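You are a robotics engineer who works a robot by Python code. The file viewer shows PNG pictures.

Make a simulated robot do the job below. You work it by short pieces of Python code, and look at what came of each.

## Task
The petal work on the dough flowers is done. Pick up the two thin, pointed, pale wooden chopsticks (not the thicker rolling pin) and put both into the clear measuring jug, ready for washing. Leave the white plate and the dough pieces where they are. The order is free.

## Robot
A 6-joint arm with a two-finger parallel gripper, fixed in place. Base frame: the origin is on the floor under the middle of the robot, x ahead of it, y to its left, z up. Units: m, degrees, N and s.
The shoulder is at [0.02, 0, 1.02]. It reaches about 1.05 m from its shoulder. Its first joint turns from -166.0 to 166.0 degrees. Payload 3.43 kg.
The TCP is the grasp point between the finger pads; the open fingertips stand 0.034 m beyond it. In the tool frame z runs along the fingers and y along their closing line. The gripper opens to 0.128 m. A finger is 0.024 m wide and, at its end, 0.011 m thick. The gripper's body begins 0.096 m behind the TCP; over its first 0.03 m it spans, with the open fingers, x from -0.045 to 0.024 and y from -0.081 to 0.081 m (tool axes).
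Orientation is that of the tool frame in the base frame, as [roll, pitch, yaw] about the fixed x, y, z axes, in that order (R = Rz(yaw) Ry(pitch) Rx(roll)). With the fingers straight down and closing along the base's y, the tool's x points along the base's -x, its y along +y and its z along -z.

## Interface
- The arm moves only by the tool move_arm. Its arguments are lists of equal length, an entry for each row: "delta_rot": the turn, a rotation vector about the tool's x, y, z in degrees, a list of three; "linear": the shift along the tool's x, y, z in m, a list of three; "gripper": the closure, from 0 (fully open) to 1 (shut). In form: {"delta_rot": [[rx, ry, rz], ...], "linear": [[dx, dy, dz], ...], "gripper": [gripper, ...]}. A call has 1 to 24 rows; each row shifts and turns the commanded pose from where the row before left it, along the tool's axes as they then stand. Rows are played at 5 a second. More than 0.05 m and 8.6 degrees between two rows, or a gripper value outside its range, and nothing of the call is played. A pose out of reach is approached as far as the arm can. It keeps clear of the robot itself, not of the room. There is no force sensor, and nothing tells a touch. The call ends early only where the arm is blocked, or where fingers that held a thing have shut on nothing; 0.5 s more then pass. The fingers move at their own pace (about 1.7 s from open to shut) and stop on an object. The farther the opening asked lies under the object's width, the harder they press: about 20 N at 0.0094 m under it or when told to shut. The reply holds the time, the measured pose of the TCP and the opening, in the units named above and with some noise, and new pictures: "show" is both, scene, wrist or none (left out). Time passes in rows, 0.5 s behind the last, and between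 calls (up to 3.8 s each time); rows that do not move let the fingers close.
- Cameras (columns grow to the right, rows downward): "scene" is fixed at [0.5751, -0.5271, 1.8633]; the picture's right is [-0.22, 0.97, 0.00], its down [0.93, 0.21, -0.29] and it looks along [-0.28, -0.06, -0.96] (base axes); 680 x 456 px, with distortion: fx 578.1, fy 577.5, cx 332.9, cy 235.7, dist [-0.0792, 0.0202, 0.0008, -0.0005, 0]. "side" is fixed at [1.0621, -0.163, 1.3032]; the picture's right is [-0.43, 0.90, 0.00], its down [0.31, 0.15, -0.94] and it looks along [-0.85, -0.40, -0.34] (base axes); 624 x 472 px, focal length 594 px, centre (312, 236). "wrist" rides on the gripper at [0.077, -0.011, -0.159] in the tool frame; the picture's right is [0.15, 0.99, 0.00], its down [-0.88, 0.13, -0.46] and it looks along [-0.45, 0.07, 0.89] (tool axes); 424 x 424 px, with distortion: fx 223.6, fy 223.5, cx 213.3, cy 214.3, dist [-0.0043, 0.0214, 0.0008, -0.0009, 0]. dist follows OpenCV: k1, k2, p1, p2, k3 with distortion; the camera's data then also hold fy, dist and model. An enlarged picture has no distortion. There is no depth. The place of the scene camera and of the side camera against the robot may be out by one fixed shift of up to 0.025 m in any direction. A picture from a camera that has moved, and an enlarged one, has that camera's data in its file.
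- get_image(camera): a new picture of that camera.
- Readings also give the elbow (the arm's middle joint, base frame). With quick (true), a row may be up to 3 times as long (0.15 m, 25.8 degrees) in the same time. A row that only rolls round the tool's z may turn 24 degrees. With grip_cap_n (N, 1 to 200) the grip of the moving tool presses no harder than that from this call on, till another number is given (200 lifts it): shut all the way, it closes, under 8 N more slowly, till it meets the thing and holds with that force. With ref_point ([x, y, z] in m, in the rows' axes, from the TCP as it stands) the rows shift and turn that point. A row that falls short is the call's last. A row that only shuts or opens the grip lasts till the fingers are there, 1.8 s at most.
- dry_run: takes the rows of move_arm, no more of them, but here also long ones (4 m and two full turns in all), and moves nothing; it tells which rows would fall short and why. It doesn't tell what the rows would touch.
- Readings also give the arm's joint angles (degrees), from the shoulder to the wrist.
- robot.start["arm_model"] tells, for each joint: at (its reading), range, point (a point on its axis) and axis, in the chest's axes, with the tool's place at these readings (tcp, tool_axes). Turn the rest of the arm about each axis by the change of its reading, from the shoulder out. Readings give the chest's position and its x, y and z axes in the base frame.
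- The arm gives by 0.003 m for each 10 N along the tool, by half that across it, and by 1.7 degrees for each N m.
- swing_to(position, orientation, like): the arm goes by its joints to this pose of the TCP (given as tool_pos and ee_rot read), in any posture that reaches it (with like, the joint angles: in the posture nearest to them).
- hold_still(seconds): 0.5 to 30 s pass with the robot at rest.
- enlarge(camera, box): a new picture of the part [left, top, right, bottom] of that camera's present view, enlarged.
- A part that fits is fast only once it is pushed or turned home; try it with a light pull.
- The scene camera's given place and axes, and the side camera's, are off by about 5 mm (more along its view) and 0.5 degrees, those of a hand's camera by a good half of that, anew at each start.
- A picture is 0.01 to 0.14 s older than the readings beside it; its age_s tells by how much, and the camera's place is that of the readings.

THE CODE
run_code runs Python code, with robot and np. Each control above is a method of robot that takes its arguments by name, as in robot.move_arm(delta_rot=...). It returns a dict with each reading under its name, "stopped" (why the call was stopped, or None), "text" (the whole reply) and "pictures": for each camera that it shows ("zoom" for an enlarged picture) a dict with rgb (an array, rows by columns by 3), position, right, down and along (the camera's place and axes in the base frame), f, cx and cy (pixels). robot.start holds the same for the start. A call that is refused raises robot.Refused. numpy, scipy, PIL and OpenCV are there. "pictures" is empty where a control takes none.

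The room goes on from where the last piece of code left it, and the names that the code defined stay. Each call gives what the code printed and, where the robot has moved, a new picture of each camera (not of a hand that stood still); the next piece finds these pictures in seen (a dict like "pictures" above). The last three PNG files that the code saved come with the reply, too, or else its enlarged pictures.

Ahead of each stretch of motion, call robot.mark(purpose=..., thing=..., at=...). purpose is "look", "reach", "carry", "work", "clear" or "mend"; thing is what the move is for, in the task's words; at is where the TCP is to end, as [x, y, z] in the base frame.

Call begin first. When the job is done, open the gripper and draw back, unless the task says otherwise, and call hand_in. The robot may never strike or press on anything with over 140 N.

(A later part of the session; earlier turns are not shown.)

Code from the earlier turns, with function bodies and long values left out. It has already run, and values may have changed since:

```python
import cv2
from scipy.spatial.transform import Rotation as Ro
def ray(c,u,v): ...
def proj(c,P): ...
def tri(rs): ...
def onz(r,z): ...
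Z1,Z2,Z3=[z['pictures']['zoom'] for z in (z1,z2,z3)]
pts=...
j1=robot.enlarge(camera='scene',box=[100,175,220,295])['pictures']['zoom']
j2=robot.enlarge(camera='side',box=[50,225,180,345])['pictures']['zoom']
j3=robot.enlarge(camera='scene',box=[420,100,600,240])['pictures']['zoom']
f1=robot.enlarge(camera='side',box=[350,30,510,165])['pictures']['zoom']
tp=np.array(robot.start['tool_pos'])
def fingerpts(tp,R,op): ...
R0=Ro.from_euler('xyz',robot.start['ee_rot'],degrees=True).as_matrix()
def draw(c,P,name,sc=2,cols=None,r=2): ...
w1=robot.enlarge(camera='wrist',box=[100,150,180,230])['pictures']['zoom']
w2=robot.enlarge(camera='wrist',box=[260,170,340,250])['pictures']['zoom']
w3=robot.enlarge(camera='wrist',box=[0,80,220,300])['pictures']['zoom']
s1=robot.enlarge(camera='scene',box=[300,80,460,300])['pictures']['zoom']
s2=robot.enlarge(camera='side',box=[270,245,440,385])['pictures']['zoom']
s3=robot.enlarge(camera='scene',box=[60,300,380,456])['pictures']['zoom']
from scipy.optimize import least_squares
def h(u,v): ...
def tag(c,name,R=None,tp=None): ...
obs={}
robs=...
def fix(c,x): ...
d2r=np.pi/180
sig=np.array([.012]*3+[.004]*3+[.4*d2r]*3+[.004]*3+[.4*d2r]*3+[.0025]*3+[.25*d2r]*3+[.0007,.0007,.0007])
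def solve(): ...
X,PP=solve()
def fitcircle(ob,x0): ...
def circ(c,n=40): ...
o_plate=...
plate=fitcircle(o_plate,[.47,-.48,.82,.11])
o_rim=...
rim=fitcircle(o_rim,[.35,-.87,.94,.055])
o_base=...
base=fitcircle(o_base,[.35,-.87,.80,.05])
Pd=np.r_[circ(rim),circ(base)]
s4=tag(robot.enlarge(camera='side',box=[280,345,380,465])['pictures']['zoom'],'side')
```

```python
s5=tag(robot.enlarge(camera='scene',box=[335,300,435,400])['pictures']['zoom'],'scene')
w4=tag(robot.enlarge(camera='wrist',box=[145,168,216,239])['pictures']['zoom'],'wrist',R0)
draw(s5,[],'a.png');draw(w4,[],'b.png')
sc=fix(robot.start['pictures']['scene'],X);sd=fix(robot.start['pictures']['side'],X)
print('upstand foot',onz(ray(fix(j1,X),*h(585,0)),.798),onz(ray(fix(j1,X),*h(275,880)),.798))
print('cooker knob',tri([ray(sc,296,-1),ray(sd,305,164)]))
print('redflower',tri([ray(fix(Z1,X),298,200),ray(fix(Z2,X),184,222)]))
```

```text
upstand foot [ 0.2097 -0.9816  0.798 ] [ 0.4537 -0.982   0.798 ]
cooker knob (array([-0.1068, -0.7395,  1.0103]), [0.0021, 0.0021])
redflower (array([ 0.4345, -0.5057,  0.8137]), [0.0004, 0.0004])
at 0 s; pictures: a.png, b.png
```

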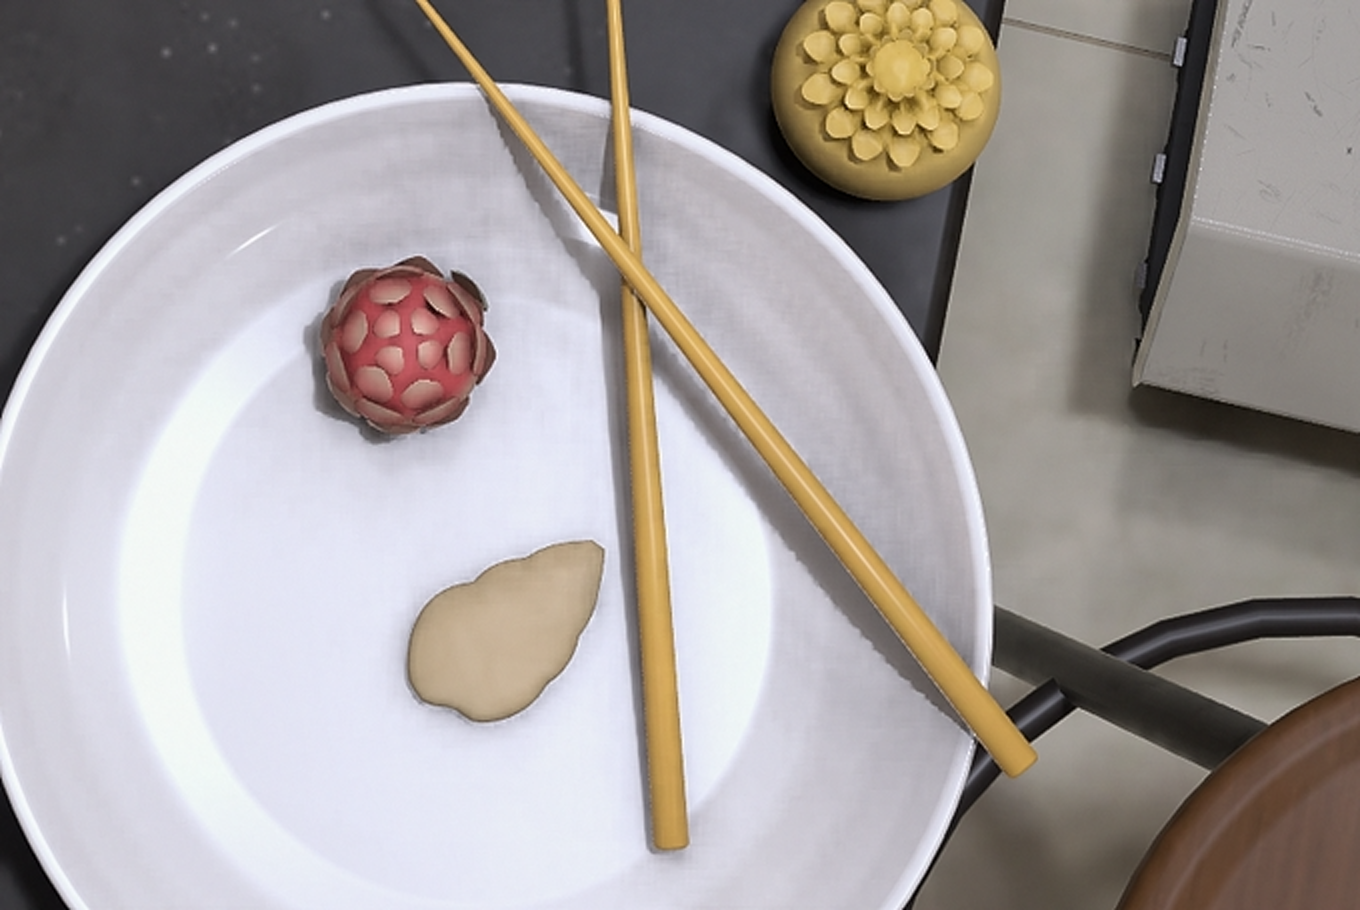

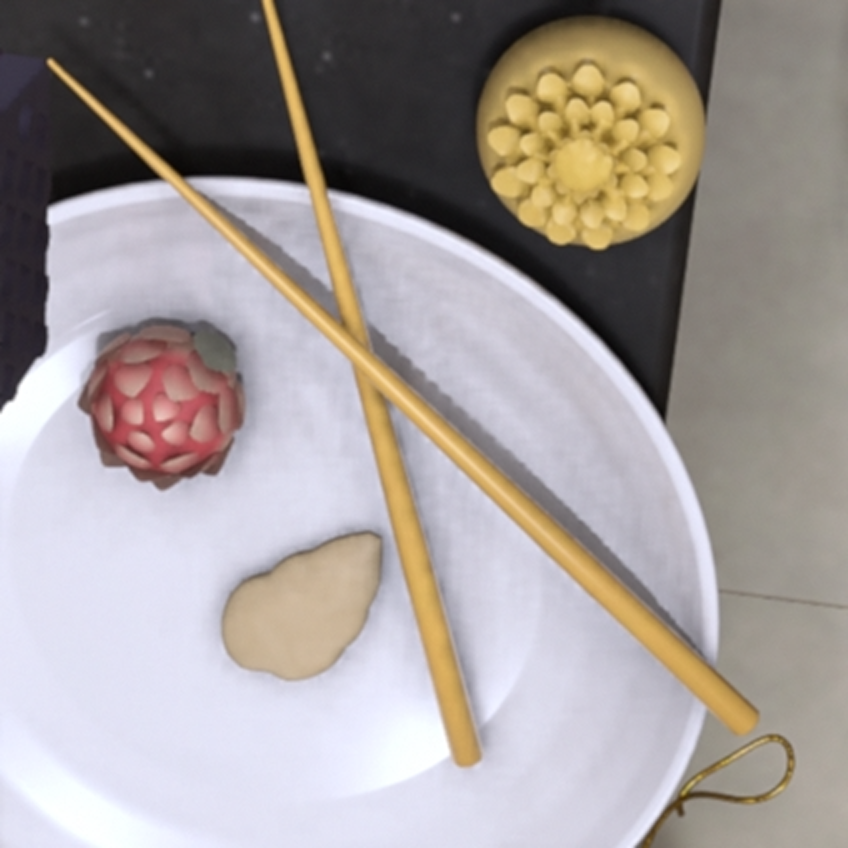

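```python
Ab,At,Bb,Bt=[PP[k] for k in('A_butt','A_tip','B_butt','B_tip')]
uA=(At-Ab)/np.linalg.norm(At-Ab);uB=(Bt-Bb)/np.linalg.norm(Bt-Bb)
nA=np.cross([0,0,1],uA);nA/=np.linalg.norm(nA);print(uA,nA,uB)
def onplane(r,p,n): o,d=r;return o+d*((p-o)@n)/(d@n)
sh_side=[(405,260),(417,320),(441,400),(474,450),(530,528),(590,604),(640,665),(690,727),(730,757),(770,766)]
sh_sc=[(497,125),(560,237),(700,452),(780,545),(860,635),(920,697)]
for t in(-5,0,5,10):
    n=nA*np.cos(t*d2r)+np.array([0,0,1])*np.sin(t*d2r)
    print('tilt',t)
    for c,ps in((s4,sh_side),(s5,sh_sc)):
        o=[]
        for p in ps:
            r=ray(fix(c,X),*h(*p));P=onplane(r,Ab,n);s=(P-Ab)@uA
            P=onplane(r,Ab+n*(0.0042-0.012*s),n)
            o.append((round(float((P-Ab)@uA),3),round(float(np.linalg.norm(P[:2]-plate[:2])),3),round(float(P[2]),4)))
        print(o)
def ortho(c,z,x0=.30,x1=.60,y0=-.60,y1=-.33,res=.0003):
    xs=np.arange(x0,x1,res);ys=np.arange(y0,y1,res)
    G=np.stack(list(np.meshgrid(xs,ys,indexing='ij'))+[np.full((len(xs),len(ys)),z)],-1)
    uv=proj(c,G.reshape(-1,3)).reshape(len(xs),len(ys),2).astype(np.float32)
    return cv2.remap(np.ascontiguousarray(c['rgb']),uv[...,0],uv[...,1],cv2.INTER_CUBIC)
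nB=np.cross([0,0,1],uB);nB/=np.linalg.norm(nB)
for nm,p,z in[('leaf',(604,549),.805),('leaf',(595,541),.805),('leaf',(540,548),.805),('leaf',(597,605),.805),('leaf',(550,685),.805),('red',(495,355),.818),('red',(470,415),.815),('flat',(183,570),.803),('ring',(120,590),.805),('ring',(773,600),.805)]:
    P=onz(ray(fix(s5,X),*h(*p)),z);print(nm,P,(P-Bb)@uB,(P-Bb)@nB,np.linalg.norm(P[:2]-plate[:2]))
P=onz(ray(fix(s5,X),*h(632,270)),.822);print('cross',(P-Ab)@uA,(P-Bb)@uB)
```

```text
[-0.6362 -0.7715 -0.0005] [ 0.7715 -0.6362  0.    ] [-0.9545 -0.2765  0.1115]
tilt -5
[(0.168, 0.099, 0.8179), (0.165, 0.097, 0.8065), (0.157, 0.092, 0.7941), (0.142, 0.082, 0.7927), (0.118, 0.068, 0.792), (0.093, 0.062, 0.7931), (0.073, 0.064, 0.7946), (0.054, 0.071, 0.7957), (0.038, 0.079, 0.8011), (0.023, 0.089, 0.8108)]
[(0.162, 0.095, 0.8004), (0.14, 0.085, 0.7315), (0.087, 0.075, 0.6492), (0.059, 0.077, 0.6823), (0.035, 0.087, 0.7208), (0.019, 0.096, 0.7607)]
tilt 0
[(0.167, 0.098, 0.8187), (0.162, 0.094, 0.8091), (0.151, 0.086, 0.7987), (0.136, 0.076, 0.7974), (0.112, 0.063, 0.7969), (0.087, 0.059, 0.7978), (0.068, 0.063, 0.799), (0.049, 0.072, 0.8), (0.035, 0.08, 0.8045), (0.021, 0.09, 0.8128)]
[(0.161, 0.093, 0.8147), (0.137, 0.076, 0.7887), (0.085, 0.059, 0.7601), (0.06, 0.066, 0.7712), (0.037, 0.079, 0.7846), (0.02, 0.091, 0.7991)]
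tilt 5
[(0.166, 0.097, 0.8194), (0.159, 0.091, 0.8111), (0.146, 0.081, 0.802), (0.131, 0.071, 0.801), (0.107, 0.06, 0.8005), (0.083, 0.058, 0.8013), (0.064, 0.063, 0.8024), (0.045, 0.072, 0.8032), (0.032, 0.081, 0.8071), (0.02, 0.091, 0.8142)]
[(0.16, 0.093, 0.8182), (0.136, 0.074, 0.8022), (0.085, 0.056, 0.7849), (0.06, 0.063, 0.7916), (0.037, 0.077, 0.7997), (0.021, 0.089, 0.8086)]
tilt 10
[(0.165, 0.096, 0.82), (0.157, 0.089, 0.8126), (0.143, 0.078, 0.8047), (0.128, 0.068, 0.8037), (0.104, 0.058, 0.8033), (0.08, 0.056, 0.804), (0.061, 0.063, 0.805), (0.043, 0.073, 0.8057), (0.03, 0.082, 0.8091), (0.018, 0.091, 0.8154)]
[(0.16, 0.092, 0.8199), (0.136, 0.073, 0.8084), (0.085, 0.054, 0.7961), (0.061, 0.062, 0.8008), (0.037, 0.076, 0.8066), (0.021, 0.089, 0.813)]
leaf [ 0.464  -0.4581  0.805 ] 0.057528158632817065 0.008478915746927725 0.026826017568366327
leaf [ 0.4629 -0.4602  0.805 ] 0.05918783969332934 0.010167238332258213 0.025767473828143303
leaf [ 0.4667 -0.4707  0.805 ] 0.05841199395770185 0.021318539340133957 0.015444312340109487
leaf [ 0.4751 -0.4573  0.805 ] 0.04670124336263957 0.010719214849110197 0.02369940916179964
leaf [ 0.4925 -0.4632  0.805 ] 0.03174398657834887 0.021273099436982804 0.02240676251490042
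red [ 0.4328 -0.4881  0.818 ] 0.09703347068816347 0.028554395906743465 0.04627939089919258
red [ 0.4452 -0.4904  0.815 ] 0.0854745347664349 0.034193116057102346 0.034639615746740196
flat [ 0.487  -0.5397  0.803 ] 0.057876377623732704 0.09319080964212166 0.05956593429364181
ring [ 0.4939 -0.5511  0.805 ] 0.054738009432032976 0.10602258489133698 0.07199090905634195
ring [ 0.4662 -0.4231  0.805 ] 0.04578030012820014 -0.02461867270144221 0.05896118320420037
cross 0.12079459405820758 0.11234673694271279
at 0 s; pictures: none, as the robot has not moved
```

```python
from scipy.spatial.transform import Slerp
UP=np.array([0,0,1.])
def unit(v): return np.array(v,float)/np.linalg.norm(v)
def toolR(uh,phi):
    uh=unit([uh[0],uh[1],0]);z=-UP*np.cos(phi*d2r)+uh*np.sin(phi*d2r);x=uh*np.cos(phi*d2r)+UP*np.sin(phi*d2r)
    return np.stack([x,np.cross(z,x),z],1)
cmd={'p':tp.copy(),'R':R0.copy()}
def rows(poses,p=None,R=None):
    p=cmd['p'] if p is None else p;R=cmd['R'] if R is None else R
    L=[];D=[]
    for q,S in poses:
        L.append((R.T@(q-p)).tolist());D.append(Ro.from_matrix(R.T@S).as_rotvec(degrees=True).tolist());p,R=q,S
    return L,D
def meas(r): return np.array(r['tool_pos']),Ro.from_euler('xyz',r['ee_rot'],degrees=True).as_matrix()
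def go(poses,g,**kw):
    L,D=rows(poses)
    g=[float(g)]*len(L) if np.isscalar(g) else [float(a) for a in g]
    r=robot.move_arm(delta_rot=D,linear=L,gripper=g,**kw)
    cmd['p'],cmd['R']=poses[-1][0].copy(),poses[-1][1].copy()
    p,R=meas(r)
    print(r['text']);print('stopped',r['stopped'],'err',p-cmd['p'],Ro.from_matrix(cmd['R'].T@R).as_rotvec(degrees=True))
    return r
def bez(C,t):
    C=[np.array(c,float) for c in C]
    while len(C)>1: C=[a*(1-t)+b*t for a,b in zip(C[:-1],C[1:])]
    return C[0]
def ease(t,a=.25):
    t=float(np.clip(t,0,1));v=1/(1-a)
    return v*t*t/(2*a) if t<a else (1-v*(1-t)**2/(2*a) if t>1-a else v*(t-a/2))
def slerp(A,B,t): return A@Ro.from_rotvec(Ro.from_matrix(A.T@B).as_rotvec()*t).as_matrix()
def lim(poses,p=None,R=None):
    L,D=rows(poses,p,R);print(len(L),'rows; max',np.linalg.norm(L,axis=1).max(),np.linalg.norm(D,axis=1).max())
SH=np.array([.02,0,1.02])
def wr(p,R): return np.linalg.norm(p-.251*R[:,2]-SH)
RA=toolR(uA,15);gA=Ab+uA*.072
pA=gA-RA[:,2]*(0.034-0.0045)
preA=pA-RA[:,2]*0.05
print(pA,preA,fingerpts(pA,RA,.02))
N=13
path1=[(bez([tp,preA-RA[:,2]*.12,preA],ease((i+1)/N)),slerp(R0,RA,ease((i+1)/(N-1)))) for i in range(N)]
lim(path1)
J=np.array([.343,-.883,0])
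def azv(a): return np.array([np.cos(a*d2r),np.sin(a*d2r),0])
tipA_t=RA.T@(At-pA)
eA=azv(130)
Rin=toolR(eA,15-(90-14));Rrel=toolR(eA,15-(90-26))
pin=J+eA*.018+UP*.97-Rin@tipA_t;prel=J+eA*.034+UP*.806-Rrel@tipA_t
print(pin,prel,wr(pin,Rin),wr(prel,Rrel))
L,D=rows(path1+[(pA,RA),(pA+UP*.1,RA),(pin,Rin),(prel,Rrel)])
print(robot.dry_run(delta_rot=D,linear=L,gripper=[.8]*len(L))['text'])
```

```text
[ 0.4465 -0.4215  0.8524] [ 0.4548 -0.4115  0.9007] [[ 0.456  -0.4257  0.8164]
 [ 0.4413 -0.4436  0.8226]
 [ 0.4645 -0.4327  0.8164]
 [ 0.4498 -0.4506  0.8226]
 [ 0.4406 -0.413   0.8164]
 [ 0.4258 -0.4309  0.8226]
 [ 0.4321 -0.406   0.8164]
 [ 0.4174 -0.4239  0.8226]]
13 rows; max 0.046476680475420445 5.8366409384567
[ 0.3353 -0.8738  1.1122] [ 0.3439 -0.8841  0.9438] 0.7576503860066566 0.7712496073136482
every row is in reach
at 0 s; pictures: scene, wrist, side
```

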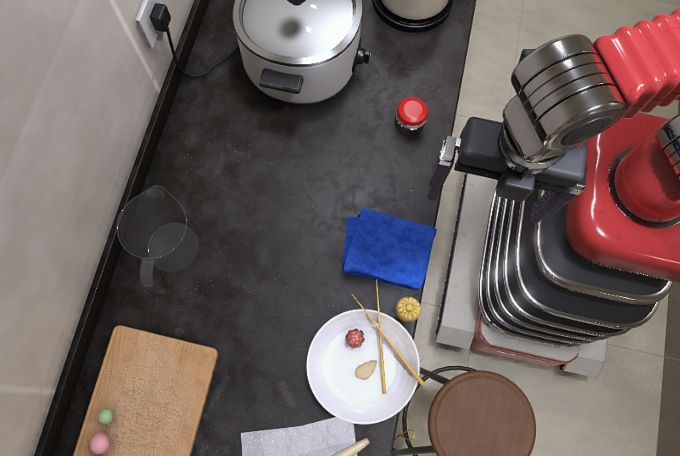

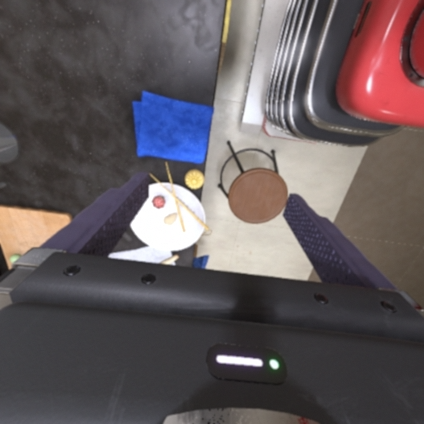

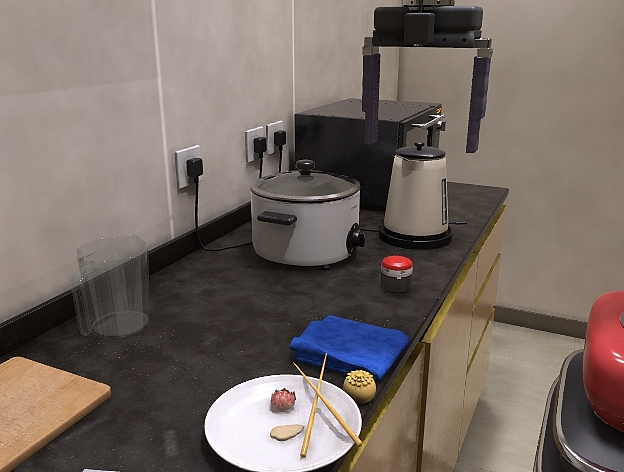

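```python
robot.mark(purpose='reach',thing='upper chopstick',at=pA.tolist())
G=0.845
r=go(path1,[G*min(1,(i+1)/9) for i in range(len(path1))])
pm,Rm=meas(r);op1=r['opening']
wa=tag(robot.enlarge(camera='wrist',box=[100,50,340,290])['pictures']['zoom'],'wrist',Rm)
sa=tag(robot.enlarge(camera='side',box=[270,310,390,465])['pictures']['zoom'],'side')
Pd=np.r_[fingerpts(pm,Rm,op1),[PP[k] for k in pts]]
draw(fix(wa,X),Pd,'a.png');draw(fix(sa,X),Pd,'b.png')
```

```text
time_s: 3.7
tool_pos: [0.4556, -0.4121, 0.902]
ee_rot: [179.9, -15.0, -129.6]
opening: 0.0203
joint angles: [37.3, 31.7, 0.0, 92.4, -17.7, 57.9, -78.0]
elbow: [0.2118, -0.1461, 1.3383]
joints allow a turn about the tool's z of: [250.0, -90.0]
chest position: [0.001, -0.0002, 1.0186]
chest axes: [[1.0, 0.0, -0.0003], [0.0, 1.0, 0.0], [0.0003, 0.0, 1.0]]
stopped None err [ 0.0008 -0.0006  0.0013] [-0.123  -0.0001  0.086 ]
at 4 s; pictures: scene, wrist, side, a.png, b.png
```

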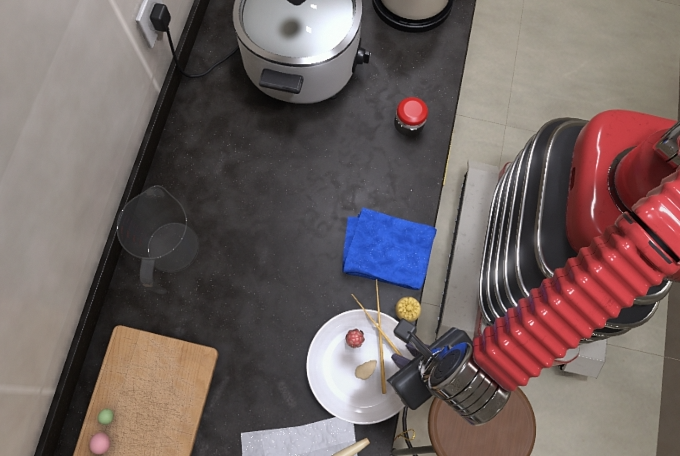

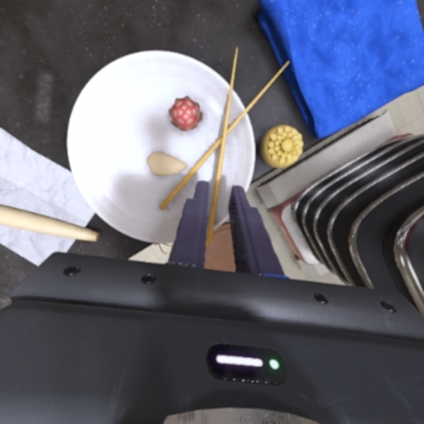

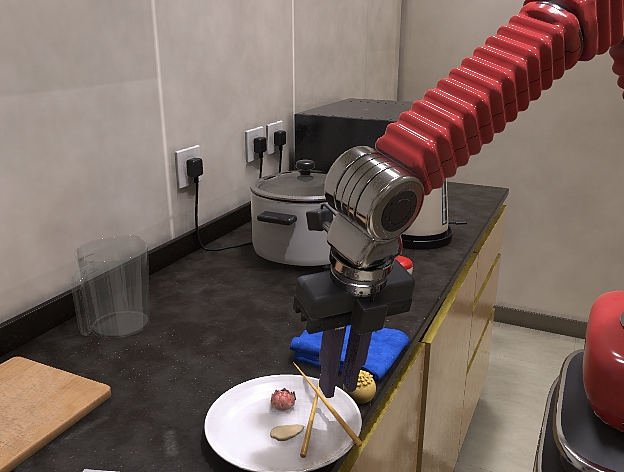

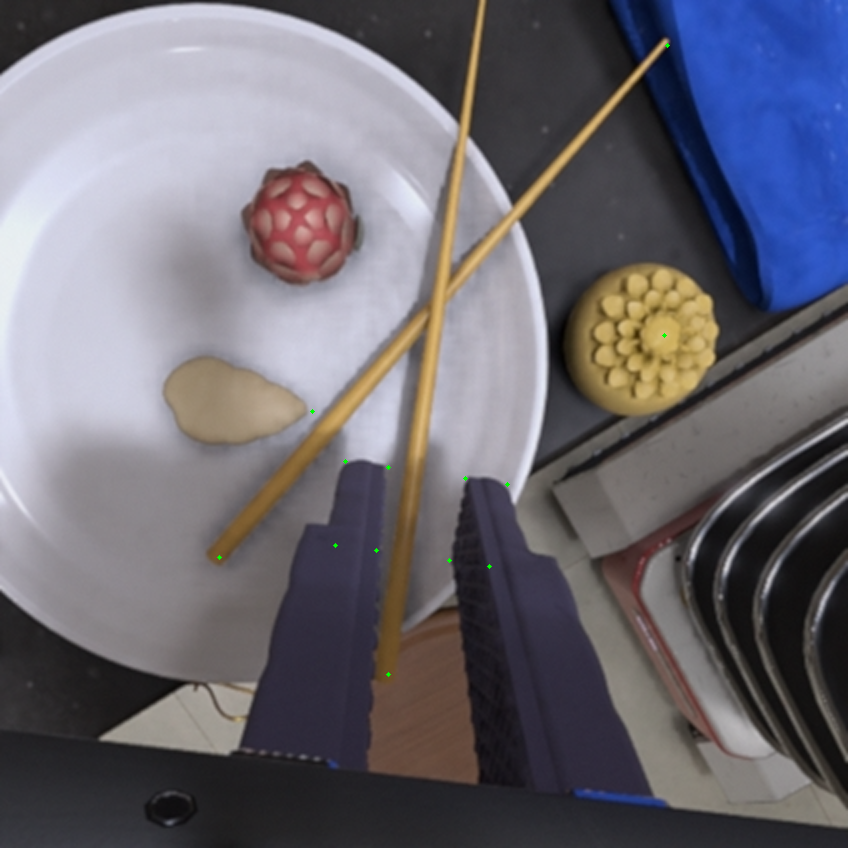

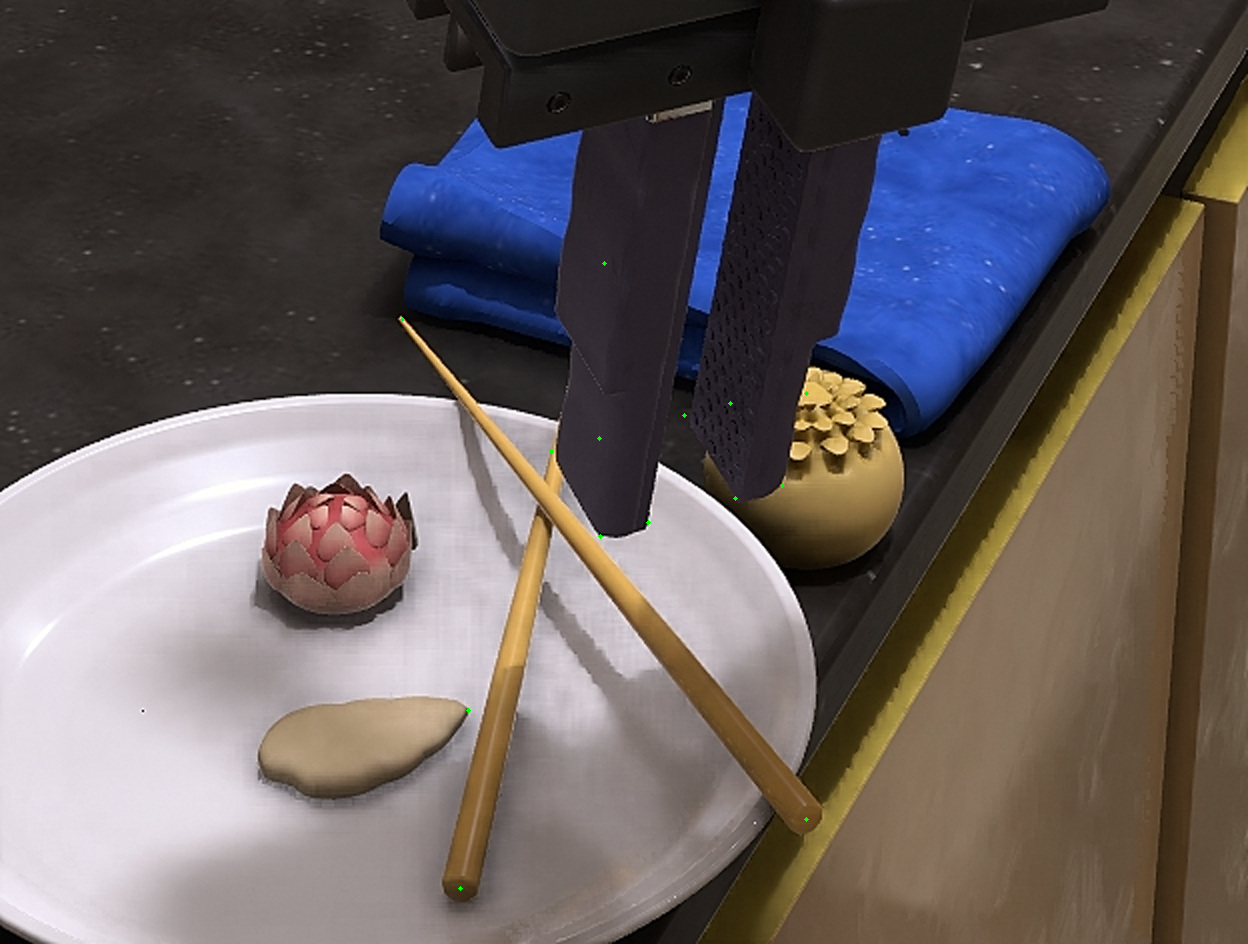

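```python
wf=tag(seen['wrist'],'wrist',Rm)
obs['A_tip'].append((wf,(237.3,47.5),.8));obs['B_tip'].append((wa,h(667,40),1));obs['A_butt'].append((wa,h(383,679),2));obs['B_butt'].append((wa,h(214,559),1.5))
obs['leaf_tip'].append((wa,h(307,410),1));obs['yellowtop'].append((wa,h(661,334),1.5))
robs+=[(sa,h(646,529),2,pm,Rm,-1,-1,op1),(sa,h(742,502),2,pm,Rm,-1,1,op1),(sa,h(690,420),2,pm,Rm,1,1,op1),(wa,h(385,466),1,pm,Rm,1,-1,op1),(wa,h(469,477),1,pm,Rm,1,1,op1)]
X,PP=solve()
plate=fitcircle(o_plate,plate);rim=fitcircle(o_rim,rim);base=fitcircle(o_base,base)
```

```text
cost 29.86237186227154 82
[-1.3 -0.2  0.4  0.3  0.9  0.5  1.3 -0.6  0.4 -0.7 -1.  -0.3 -0.2 -0.5
  0.3  1.1 -2.2 -0.3  1.4 -0.9  0.4  0.   0.4  0. ]
[-0.0153 -0.0027  0.0053  0.0011  0.0037  0.0018  0.0088 -0.0044  0.003
 -0.0028 -0.004  -0.0012 -0.0016 -0.0033  0.0022  0.0027 -0.0055 -0.0007
  0.0062 -0.0037  0.0016  0.      0.0003  0.    ]
A_tip [ 0.359  -0.5291  0.8257] [0.0006 0.0005 0.001 ]
A_butt [ 0.489  -0.3722  0.8263] [0.0008 0.0006 0.0012]
B_tip [ 0.3233 -0.4906  0.8319] [0.0006 0.0005 0.001 ]
B_butt [ 0.5187 -0.4341  0.8099] [0.0007 0.0006 0.0012]
yellowtop [ 0.3618 -0.4219  0.8356] [0.0008 0.0006 0.0013]
leaf_tip [ 0.4647 -0.459   0.8068] [0.0005 0.0005 0.0011]
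tw1 [ 0.1887 -0.5454  0.8204] [0.0011 0.001  0.0018]
tw2 [ 0.2108 -0.5695  0.8138] [0.0011 0.001  0.0018]
timer [-0.0215 -0.491   0.8589] [0.0029 0.0015 0.0027]
speck [ 0.122  -0.4596  0.7972] [0.0018 0.001  0.002 ]
green [ 0.6701 -0.9009  0.8259] [0.0017 0.0024 0.0046]
pin [ 0.6038 -0.4449  0.812 ] [0.0014 0.0013 0.0043]
[-0.5 -0.5 -0.7 -0.2  0.1 -0.8  0.4  0.6  0.5  0.1  0.6  0.5 -0.2 -0.2
  0.2  0.6  0.  -0.1  0.   0.2  0.3 -0.7 -0.4 -0.3  0.  -0.2 -0.4 -0.4
 -0.2  0.3  0.3  0.2  0.3 -0.  -0.1  0.5  0.   0.4 -0.  -0.1  0.1 -0.1
  0.1 -0.2 -0.2 -0.  -0.2  0.2 -0.1  0.1  0.4  0.2  0.1 -0.  -0.3  0.1
 -0.3  0.2  0.7  0.2 -0.2  0.   0.3  0.  -0.1  0.1  0.2 -0.   0.1  0.1
 -0.2  0.   0.2 -0.  -0.1  0.  -0.1  0.   0.  -0.   0.   0.1 -0.2 -0.1
  0.   0.  -0.  -0.   0.1  0.3  0.2 -0.  -0.4 -0.   0.6  0.6 -0.3 -0.1
 -0.1 -0.6  0.1  0.6 -0.5 -1.   0.4 -1.2  0.   0.7  0.4 -0.1 -0.1 -0.1
  0.3 -0.  -0.2  0.3 -0.5  0.8]
[ 0.4796 -0.4811  0.8225  0.1013] 0.0029437913551375594
[ 0.3432 -0.8829  0.9447  0.0593] 0.0010767044064864464
[ 0.344  -0.8821  0.8039  0.0487] 0.0007688340144672359
at 4 s; pictures: none, as the robot has not moved
```

```python
Ab,At,Bb,Bt=[PP[k] for k in('A_butt','A_tip','B_butt','B_tip')]
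uA=unit(At-Ab);uB=unit(Bt-Bb)
gA=Ab+uA*.072;pA=gA-RA[:,2]*(0.034-0.005)
cmd['p']=pm.copy()
p0=cmd['p'].copy()
path=[(p0+(pA-p0)*t,RA) for t in(.2,.5,.78,.94,1,1)]+[(pA,RA)]
r=go(path,[G]*6+[1],grip_cap_n=15)
pm,Rm=meas(r)
wa2=tag(robot.enlarge(camera='wrist',box=[100,50,340,290])['pictures']['zoom'],'wrist',Rm)
sa2=tag(robot.enlarge(camera='side',box=[270,310,390,465])['pictures']['zoom'],'side')
Pd=np.r_[fingerpts(pm,Rm,r['opening']),[PP[k] for k in pts]]
draw(fix(wa2,X),Pd,'a.png');draw(fix(sa2,X),Pd,'b.png')
```

```text
time_s: 6.0
tool_pos: [0.4468, -0.4214, 0.855]
ee_rot: [179.8, -14.9, -129.6]
opening: 0.005
joint angles: [38.5, 35.3, 0.0, 94.1, -18.9, 52.7, -77.1]
elbow: [0.2238, -0.1644, 1.3205]
joints allow a turn about the tool's z of: [250.0, -90.0]
chest position: [0.001, -0.0002, 1.0186]
chest axes: [[1.0, 0.0, -0.0003], [0.0, 1.0, 0.0], [0.0003, 0.0, 1.0]]
stopped None err [-0.001   0.0005  0.0009] [-0.223  -0.1002  0.0859]
at 6 s; pictures: scene, wrist, side, a.png, b.png
```

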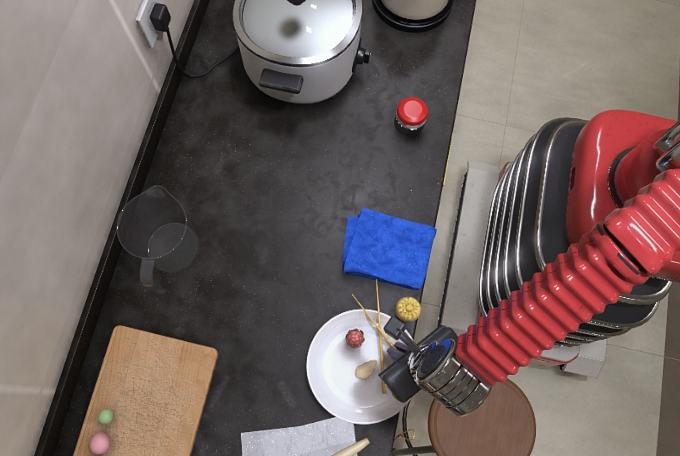

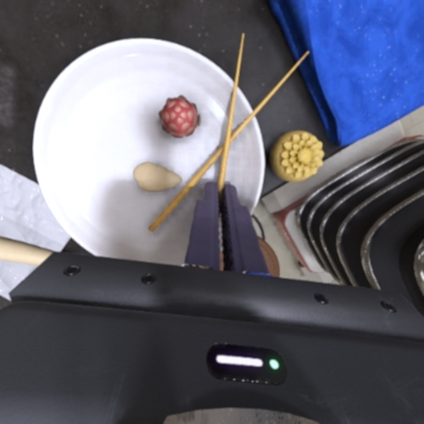

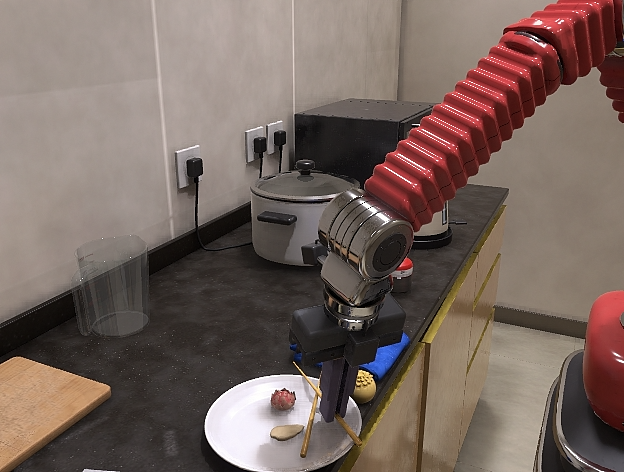

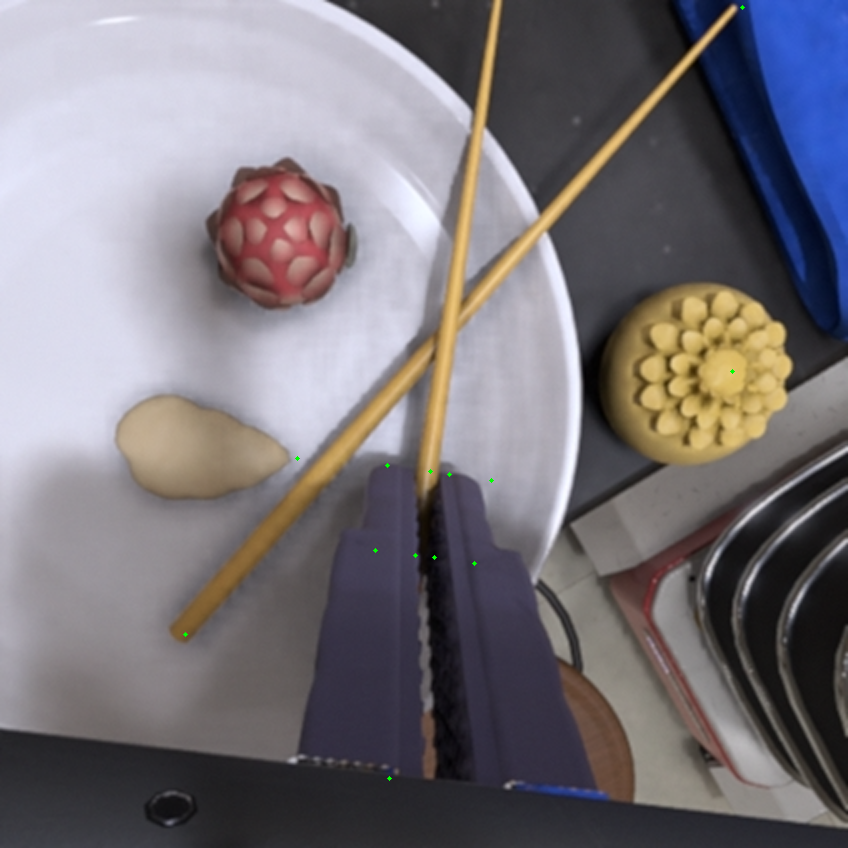

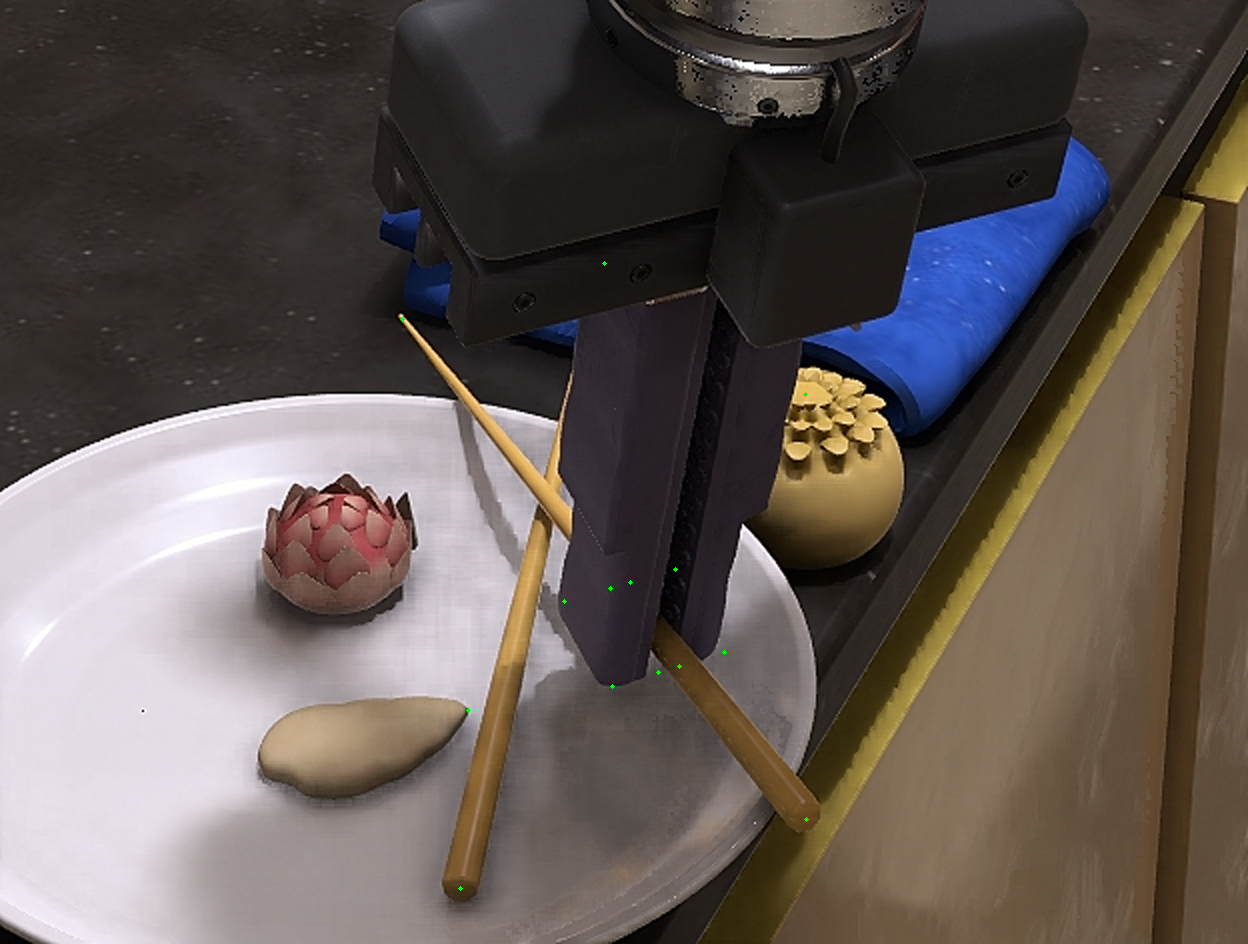

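```python
J=np.array([.3435,-.8825,0])
tipA_t=Rm.T@(At-pm);buttA_t=Rm.T@(Ab-pm);print(tipA_t,buttA_t)
pin=J+eA*.016+UP*.972-Rin@tipA_t
def carry(p0,Ra,p1,Rb,N):
    C=[p0,p0+UP*.13,np.r_[(p0[:2]*.65+p1[:2]*.35),p1[2]+.01],p1+UP*.035,p1]
    out=[]
    for i in range(N):
        t=(i+1)/N
        out.append((bez(C,ease(t)),slerp(Ra,Rb,ease((t-.12)/.88,.15))))
    return out
path2=carry(cmd['p'],RA,pin,Rin,22);lim(path2)
for p,R in path2:
    t=p+R@tipA_t
    print(p,'tip',t,round(np.linalg.norm(t[:2]-J[:2]),3),'butt',p+R@buttA_t,round(wr(p,R),3))
L,D=rows(path2);print(robot.dry_run(delta_rot=D,linear=L,gripper=[1]*len(L))['text'])
```

```text
[ 0.1268 -0.0012  0.0641] [-0.07   -0.0012  0.0111]
22 rows; max 0.04582224690174634 7.260428835194639
[ 0.4478 -0.4219  0.857 ] tip [ 0.3603 -0.5299  0.8279] 0.353 butt [ 0.4899 -0.3727  0.8282] 0.604
[ 0.4477 -0.4223  0.8656] tip [ 0.3602 -0.5304  0.8365] 0.353 butt [ 0.4898 -0.3732  0.8368] 0.605
[ 0.4472 -0.4242  0.88  ] tip [ 0.3595 -0.5321  0.8507] 0.351 butt [ 0.4895 -0.3751  0.8513] 0.608
[ 0.446  -0.4292  0.9001] tip [ 0.3563 -0.5347  0.8684] 0.348 butt [ 0.4903 -0.3812  0.8725] 0.611
[ 0.4435 -0.4395  0.9256] tip [ 0.3499 -0.5398  0.8886] 0.343 butt [ 0.4919 -0.3942  0.9008] 0.614
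[ 0.4391 -0.4574  0.9553] tip [ 0.341  -0.5496  0.9101] 0.333 butt [ 0.4932 -0.4164  0.9349] 0.62
[ 0.4333 -0.4815  0.9842] tip [ 0.3318 -0.5648  0.9299] 0.318 butt [ 0.4923 -0.4455  0.9689] 0.629
[ 0.4261 -0.5108  1.0113] tip [ 0.323  -0.585   0.9477] 0.298 butt [ 0.4893 -0.4803  1.0016] 0.642
[ 0.4178 -0.5447  1.0361] tip [ 0.3147 -0.6097  0.9632] 0.274 butt [ 0.4841 -0.5199  1.0322] 0.658
[ 0.4087 -0.5822  1.0584] tip [ 0.3072 -0.638   0.9762] 0.247 butt [ 0.477  -0.5634  1.0606] 0.677
[ 0.3989 -0.6223  1.0777] tip [ 0.3007 -0.6692  0.9865] 0.218 butt [ 0.4681 -0.6096  1.0862] 0.697
[ 0.3888 -0.6639  1.094 ] tip [ 0.2954 -0.7023  0.9941] 0.187 butt [ 0.4578 -0.6574  1.1087] 0.719
[ 0.3786 -0.7058  1.1071] tip [ 0.2915 -0.736   0.999 ] 0.155 butt [ 0.4463 -0.7053  1.128 ] 0.739
[ 0.3687 -0.7464  1.1168] tip [ 0.2894 -0.7692  1.0012] 0.126 butt [ 0.434  -0.7519  1.1437] 0.759
[ 0.3594 -0.7843  1.1232] tip [ 0.2892 -0.8004  1.0007] 0.098 butt [ 0.4213 -0.7954  1.1558] 0.775
[ 0.3512 -0.8178  1.1262] tip [ 0.2912 -0.828   0.9978] 0.076 butt [ 0.4087 -0.8343  1.1642] 0.787
[ 0.3447 -0.8445  1.1259] tip [ 0.2958 -0.8499  0.9926] 0.058 butt [ 0.3968 -0.8659  1.1688] 0.793
[ 0.3407 -0.8611  1.1234] tip [ 0.3037 -0.8626  0.9862] 0.045 butt [ 0.3866 -0.8868  1.1707] 0.79
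[ 0.3386 -0.8695  1.12  ] tip [ 0.3141 -0.8682  0.9801] 0.033 butt [ 0.3777 -0.899   1.1712] 0.78
[ 0.3378 -0.8728  1.1169] tip [ 0.3244 -0.87    0.9755] 0.023 butt [ 0.3704 -0.9051  1.1708] 0.769
[ 0.3376 -0.8736  1.1147] tip [ 0.331  -0.8703  0.9728] 0.017 butt [ 0.3661 -0.9073  1.1701] 0.761
[ 0.3376 -0.8736  1.114 ] tip [ 0.3332 -0.8702  0.972 ] 0.016 butt [ 0.3647 -0.9078  1.1698] 0.758
every row is in reach
at 6 s; pictures: scene, wrist, side
```

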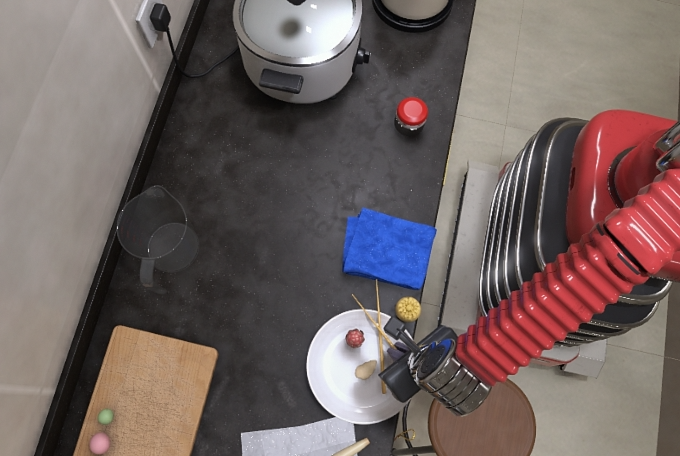

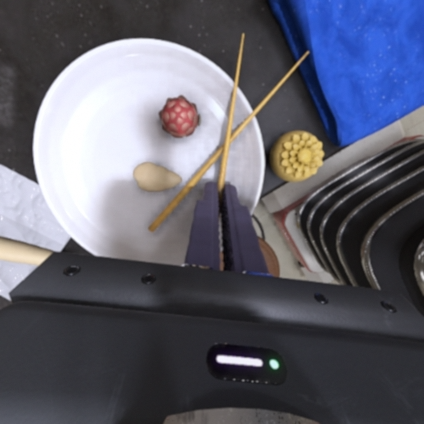

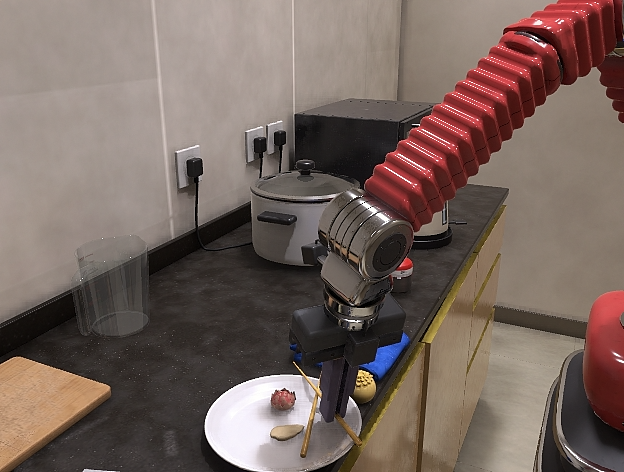

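```python
def carry(p0,Ra,p1,Rb,N):
    C=[p0,p0+UP*.13,np.r_[(p0[:2]*.65+p1[:2]*.35),p1[2]+.01],p1+UP*.03+np.r_[(p0-p1)[:2]*.08,0],p1]
    return [(bez(C,ease((i+1)/N)),slerp(Ra,Rb,ease(((i+1)/N-.11)/.80,.15))) for i in range(N)]
path2=carry(cmd['p'],RA,pin,Rin,22);lim(path2)
print(max(wr(*a) for a in path2),min((p+R@tipA_t)[2] for p,R in path2 if np.linalg.norm((p+R@tipA_t)[:2]-J[:2])<.12))
prel=J+eA*.034+UP*.808-Rrel@tipA_t
robot.mark(purpose='carry',thing='upper chopstick to the measuring jug',at=prel.tolist())
r=go(path2,1)
pm,Rm=meas(r)
sb=tag(robot.enlarge(camera='side',box=[20,70,260,345])['pictures']['zoom'],'side')
cb=tag(robot.enlarge(camera='scene',box=[20,130,260,300])['pictures']['zoom'],'scene')
wb=tag(robot.get_image(camera='wrist')['pictures']['wrist'],'wrist',Rm)
Pd=np.r_[fingerpts(pm,Rm,r['opening']),[pm+Rm@tipA_t,pm+Rm@buttA_t],circ(rim,20),circ(base,20)]
draw(fix(sb,X),Pd,'a.png');draw(fix(cb,X),Pd,'b.png');draw(fix(wb,X),Pd,'c.png')
```

```text
22 rows; max 0.04364486121751086 7.98647171871412
0.7584995915234379 0.972
time_s: 10.6
tool_pos: [0.3363, -0.8717, 1.1153]
ee_rot: [179.9, 60.9, 130.0]
opening: 0.0049
joint angles: [76.0, 47.9, 0.0, 50.4, 46.3, 32.2, -54.9]
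elbow: [0.099, -0.3143, 1.2569]
joints allow a turn about the tool's z of: [220.0, -110.0]
chest position: [0.0009, -0.0003, 1.0186]
chest axes: [[1.0, 0.0, -0.0002], [0.0, 1.0, 0.0], [0.0002, 0.0, 1.0]]
stopped None err [-0.0013  0.0019  0.0013] [-0.1     0.1     0.0001]
at 11 s; pictures: scene, wrist, side, a.png, b.png, c.png
```

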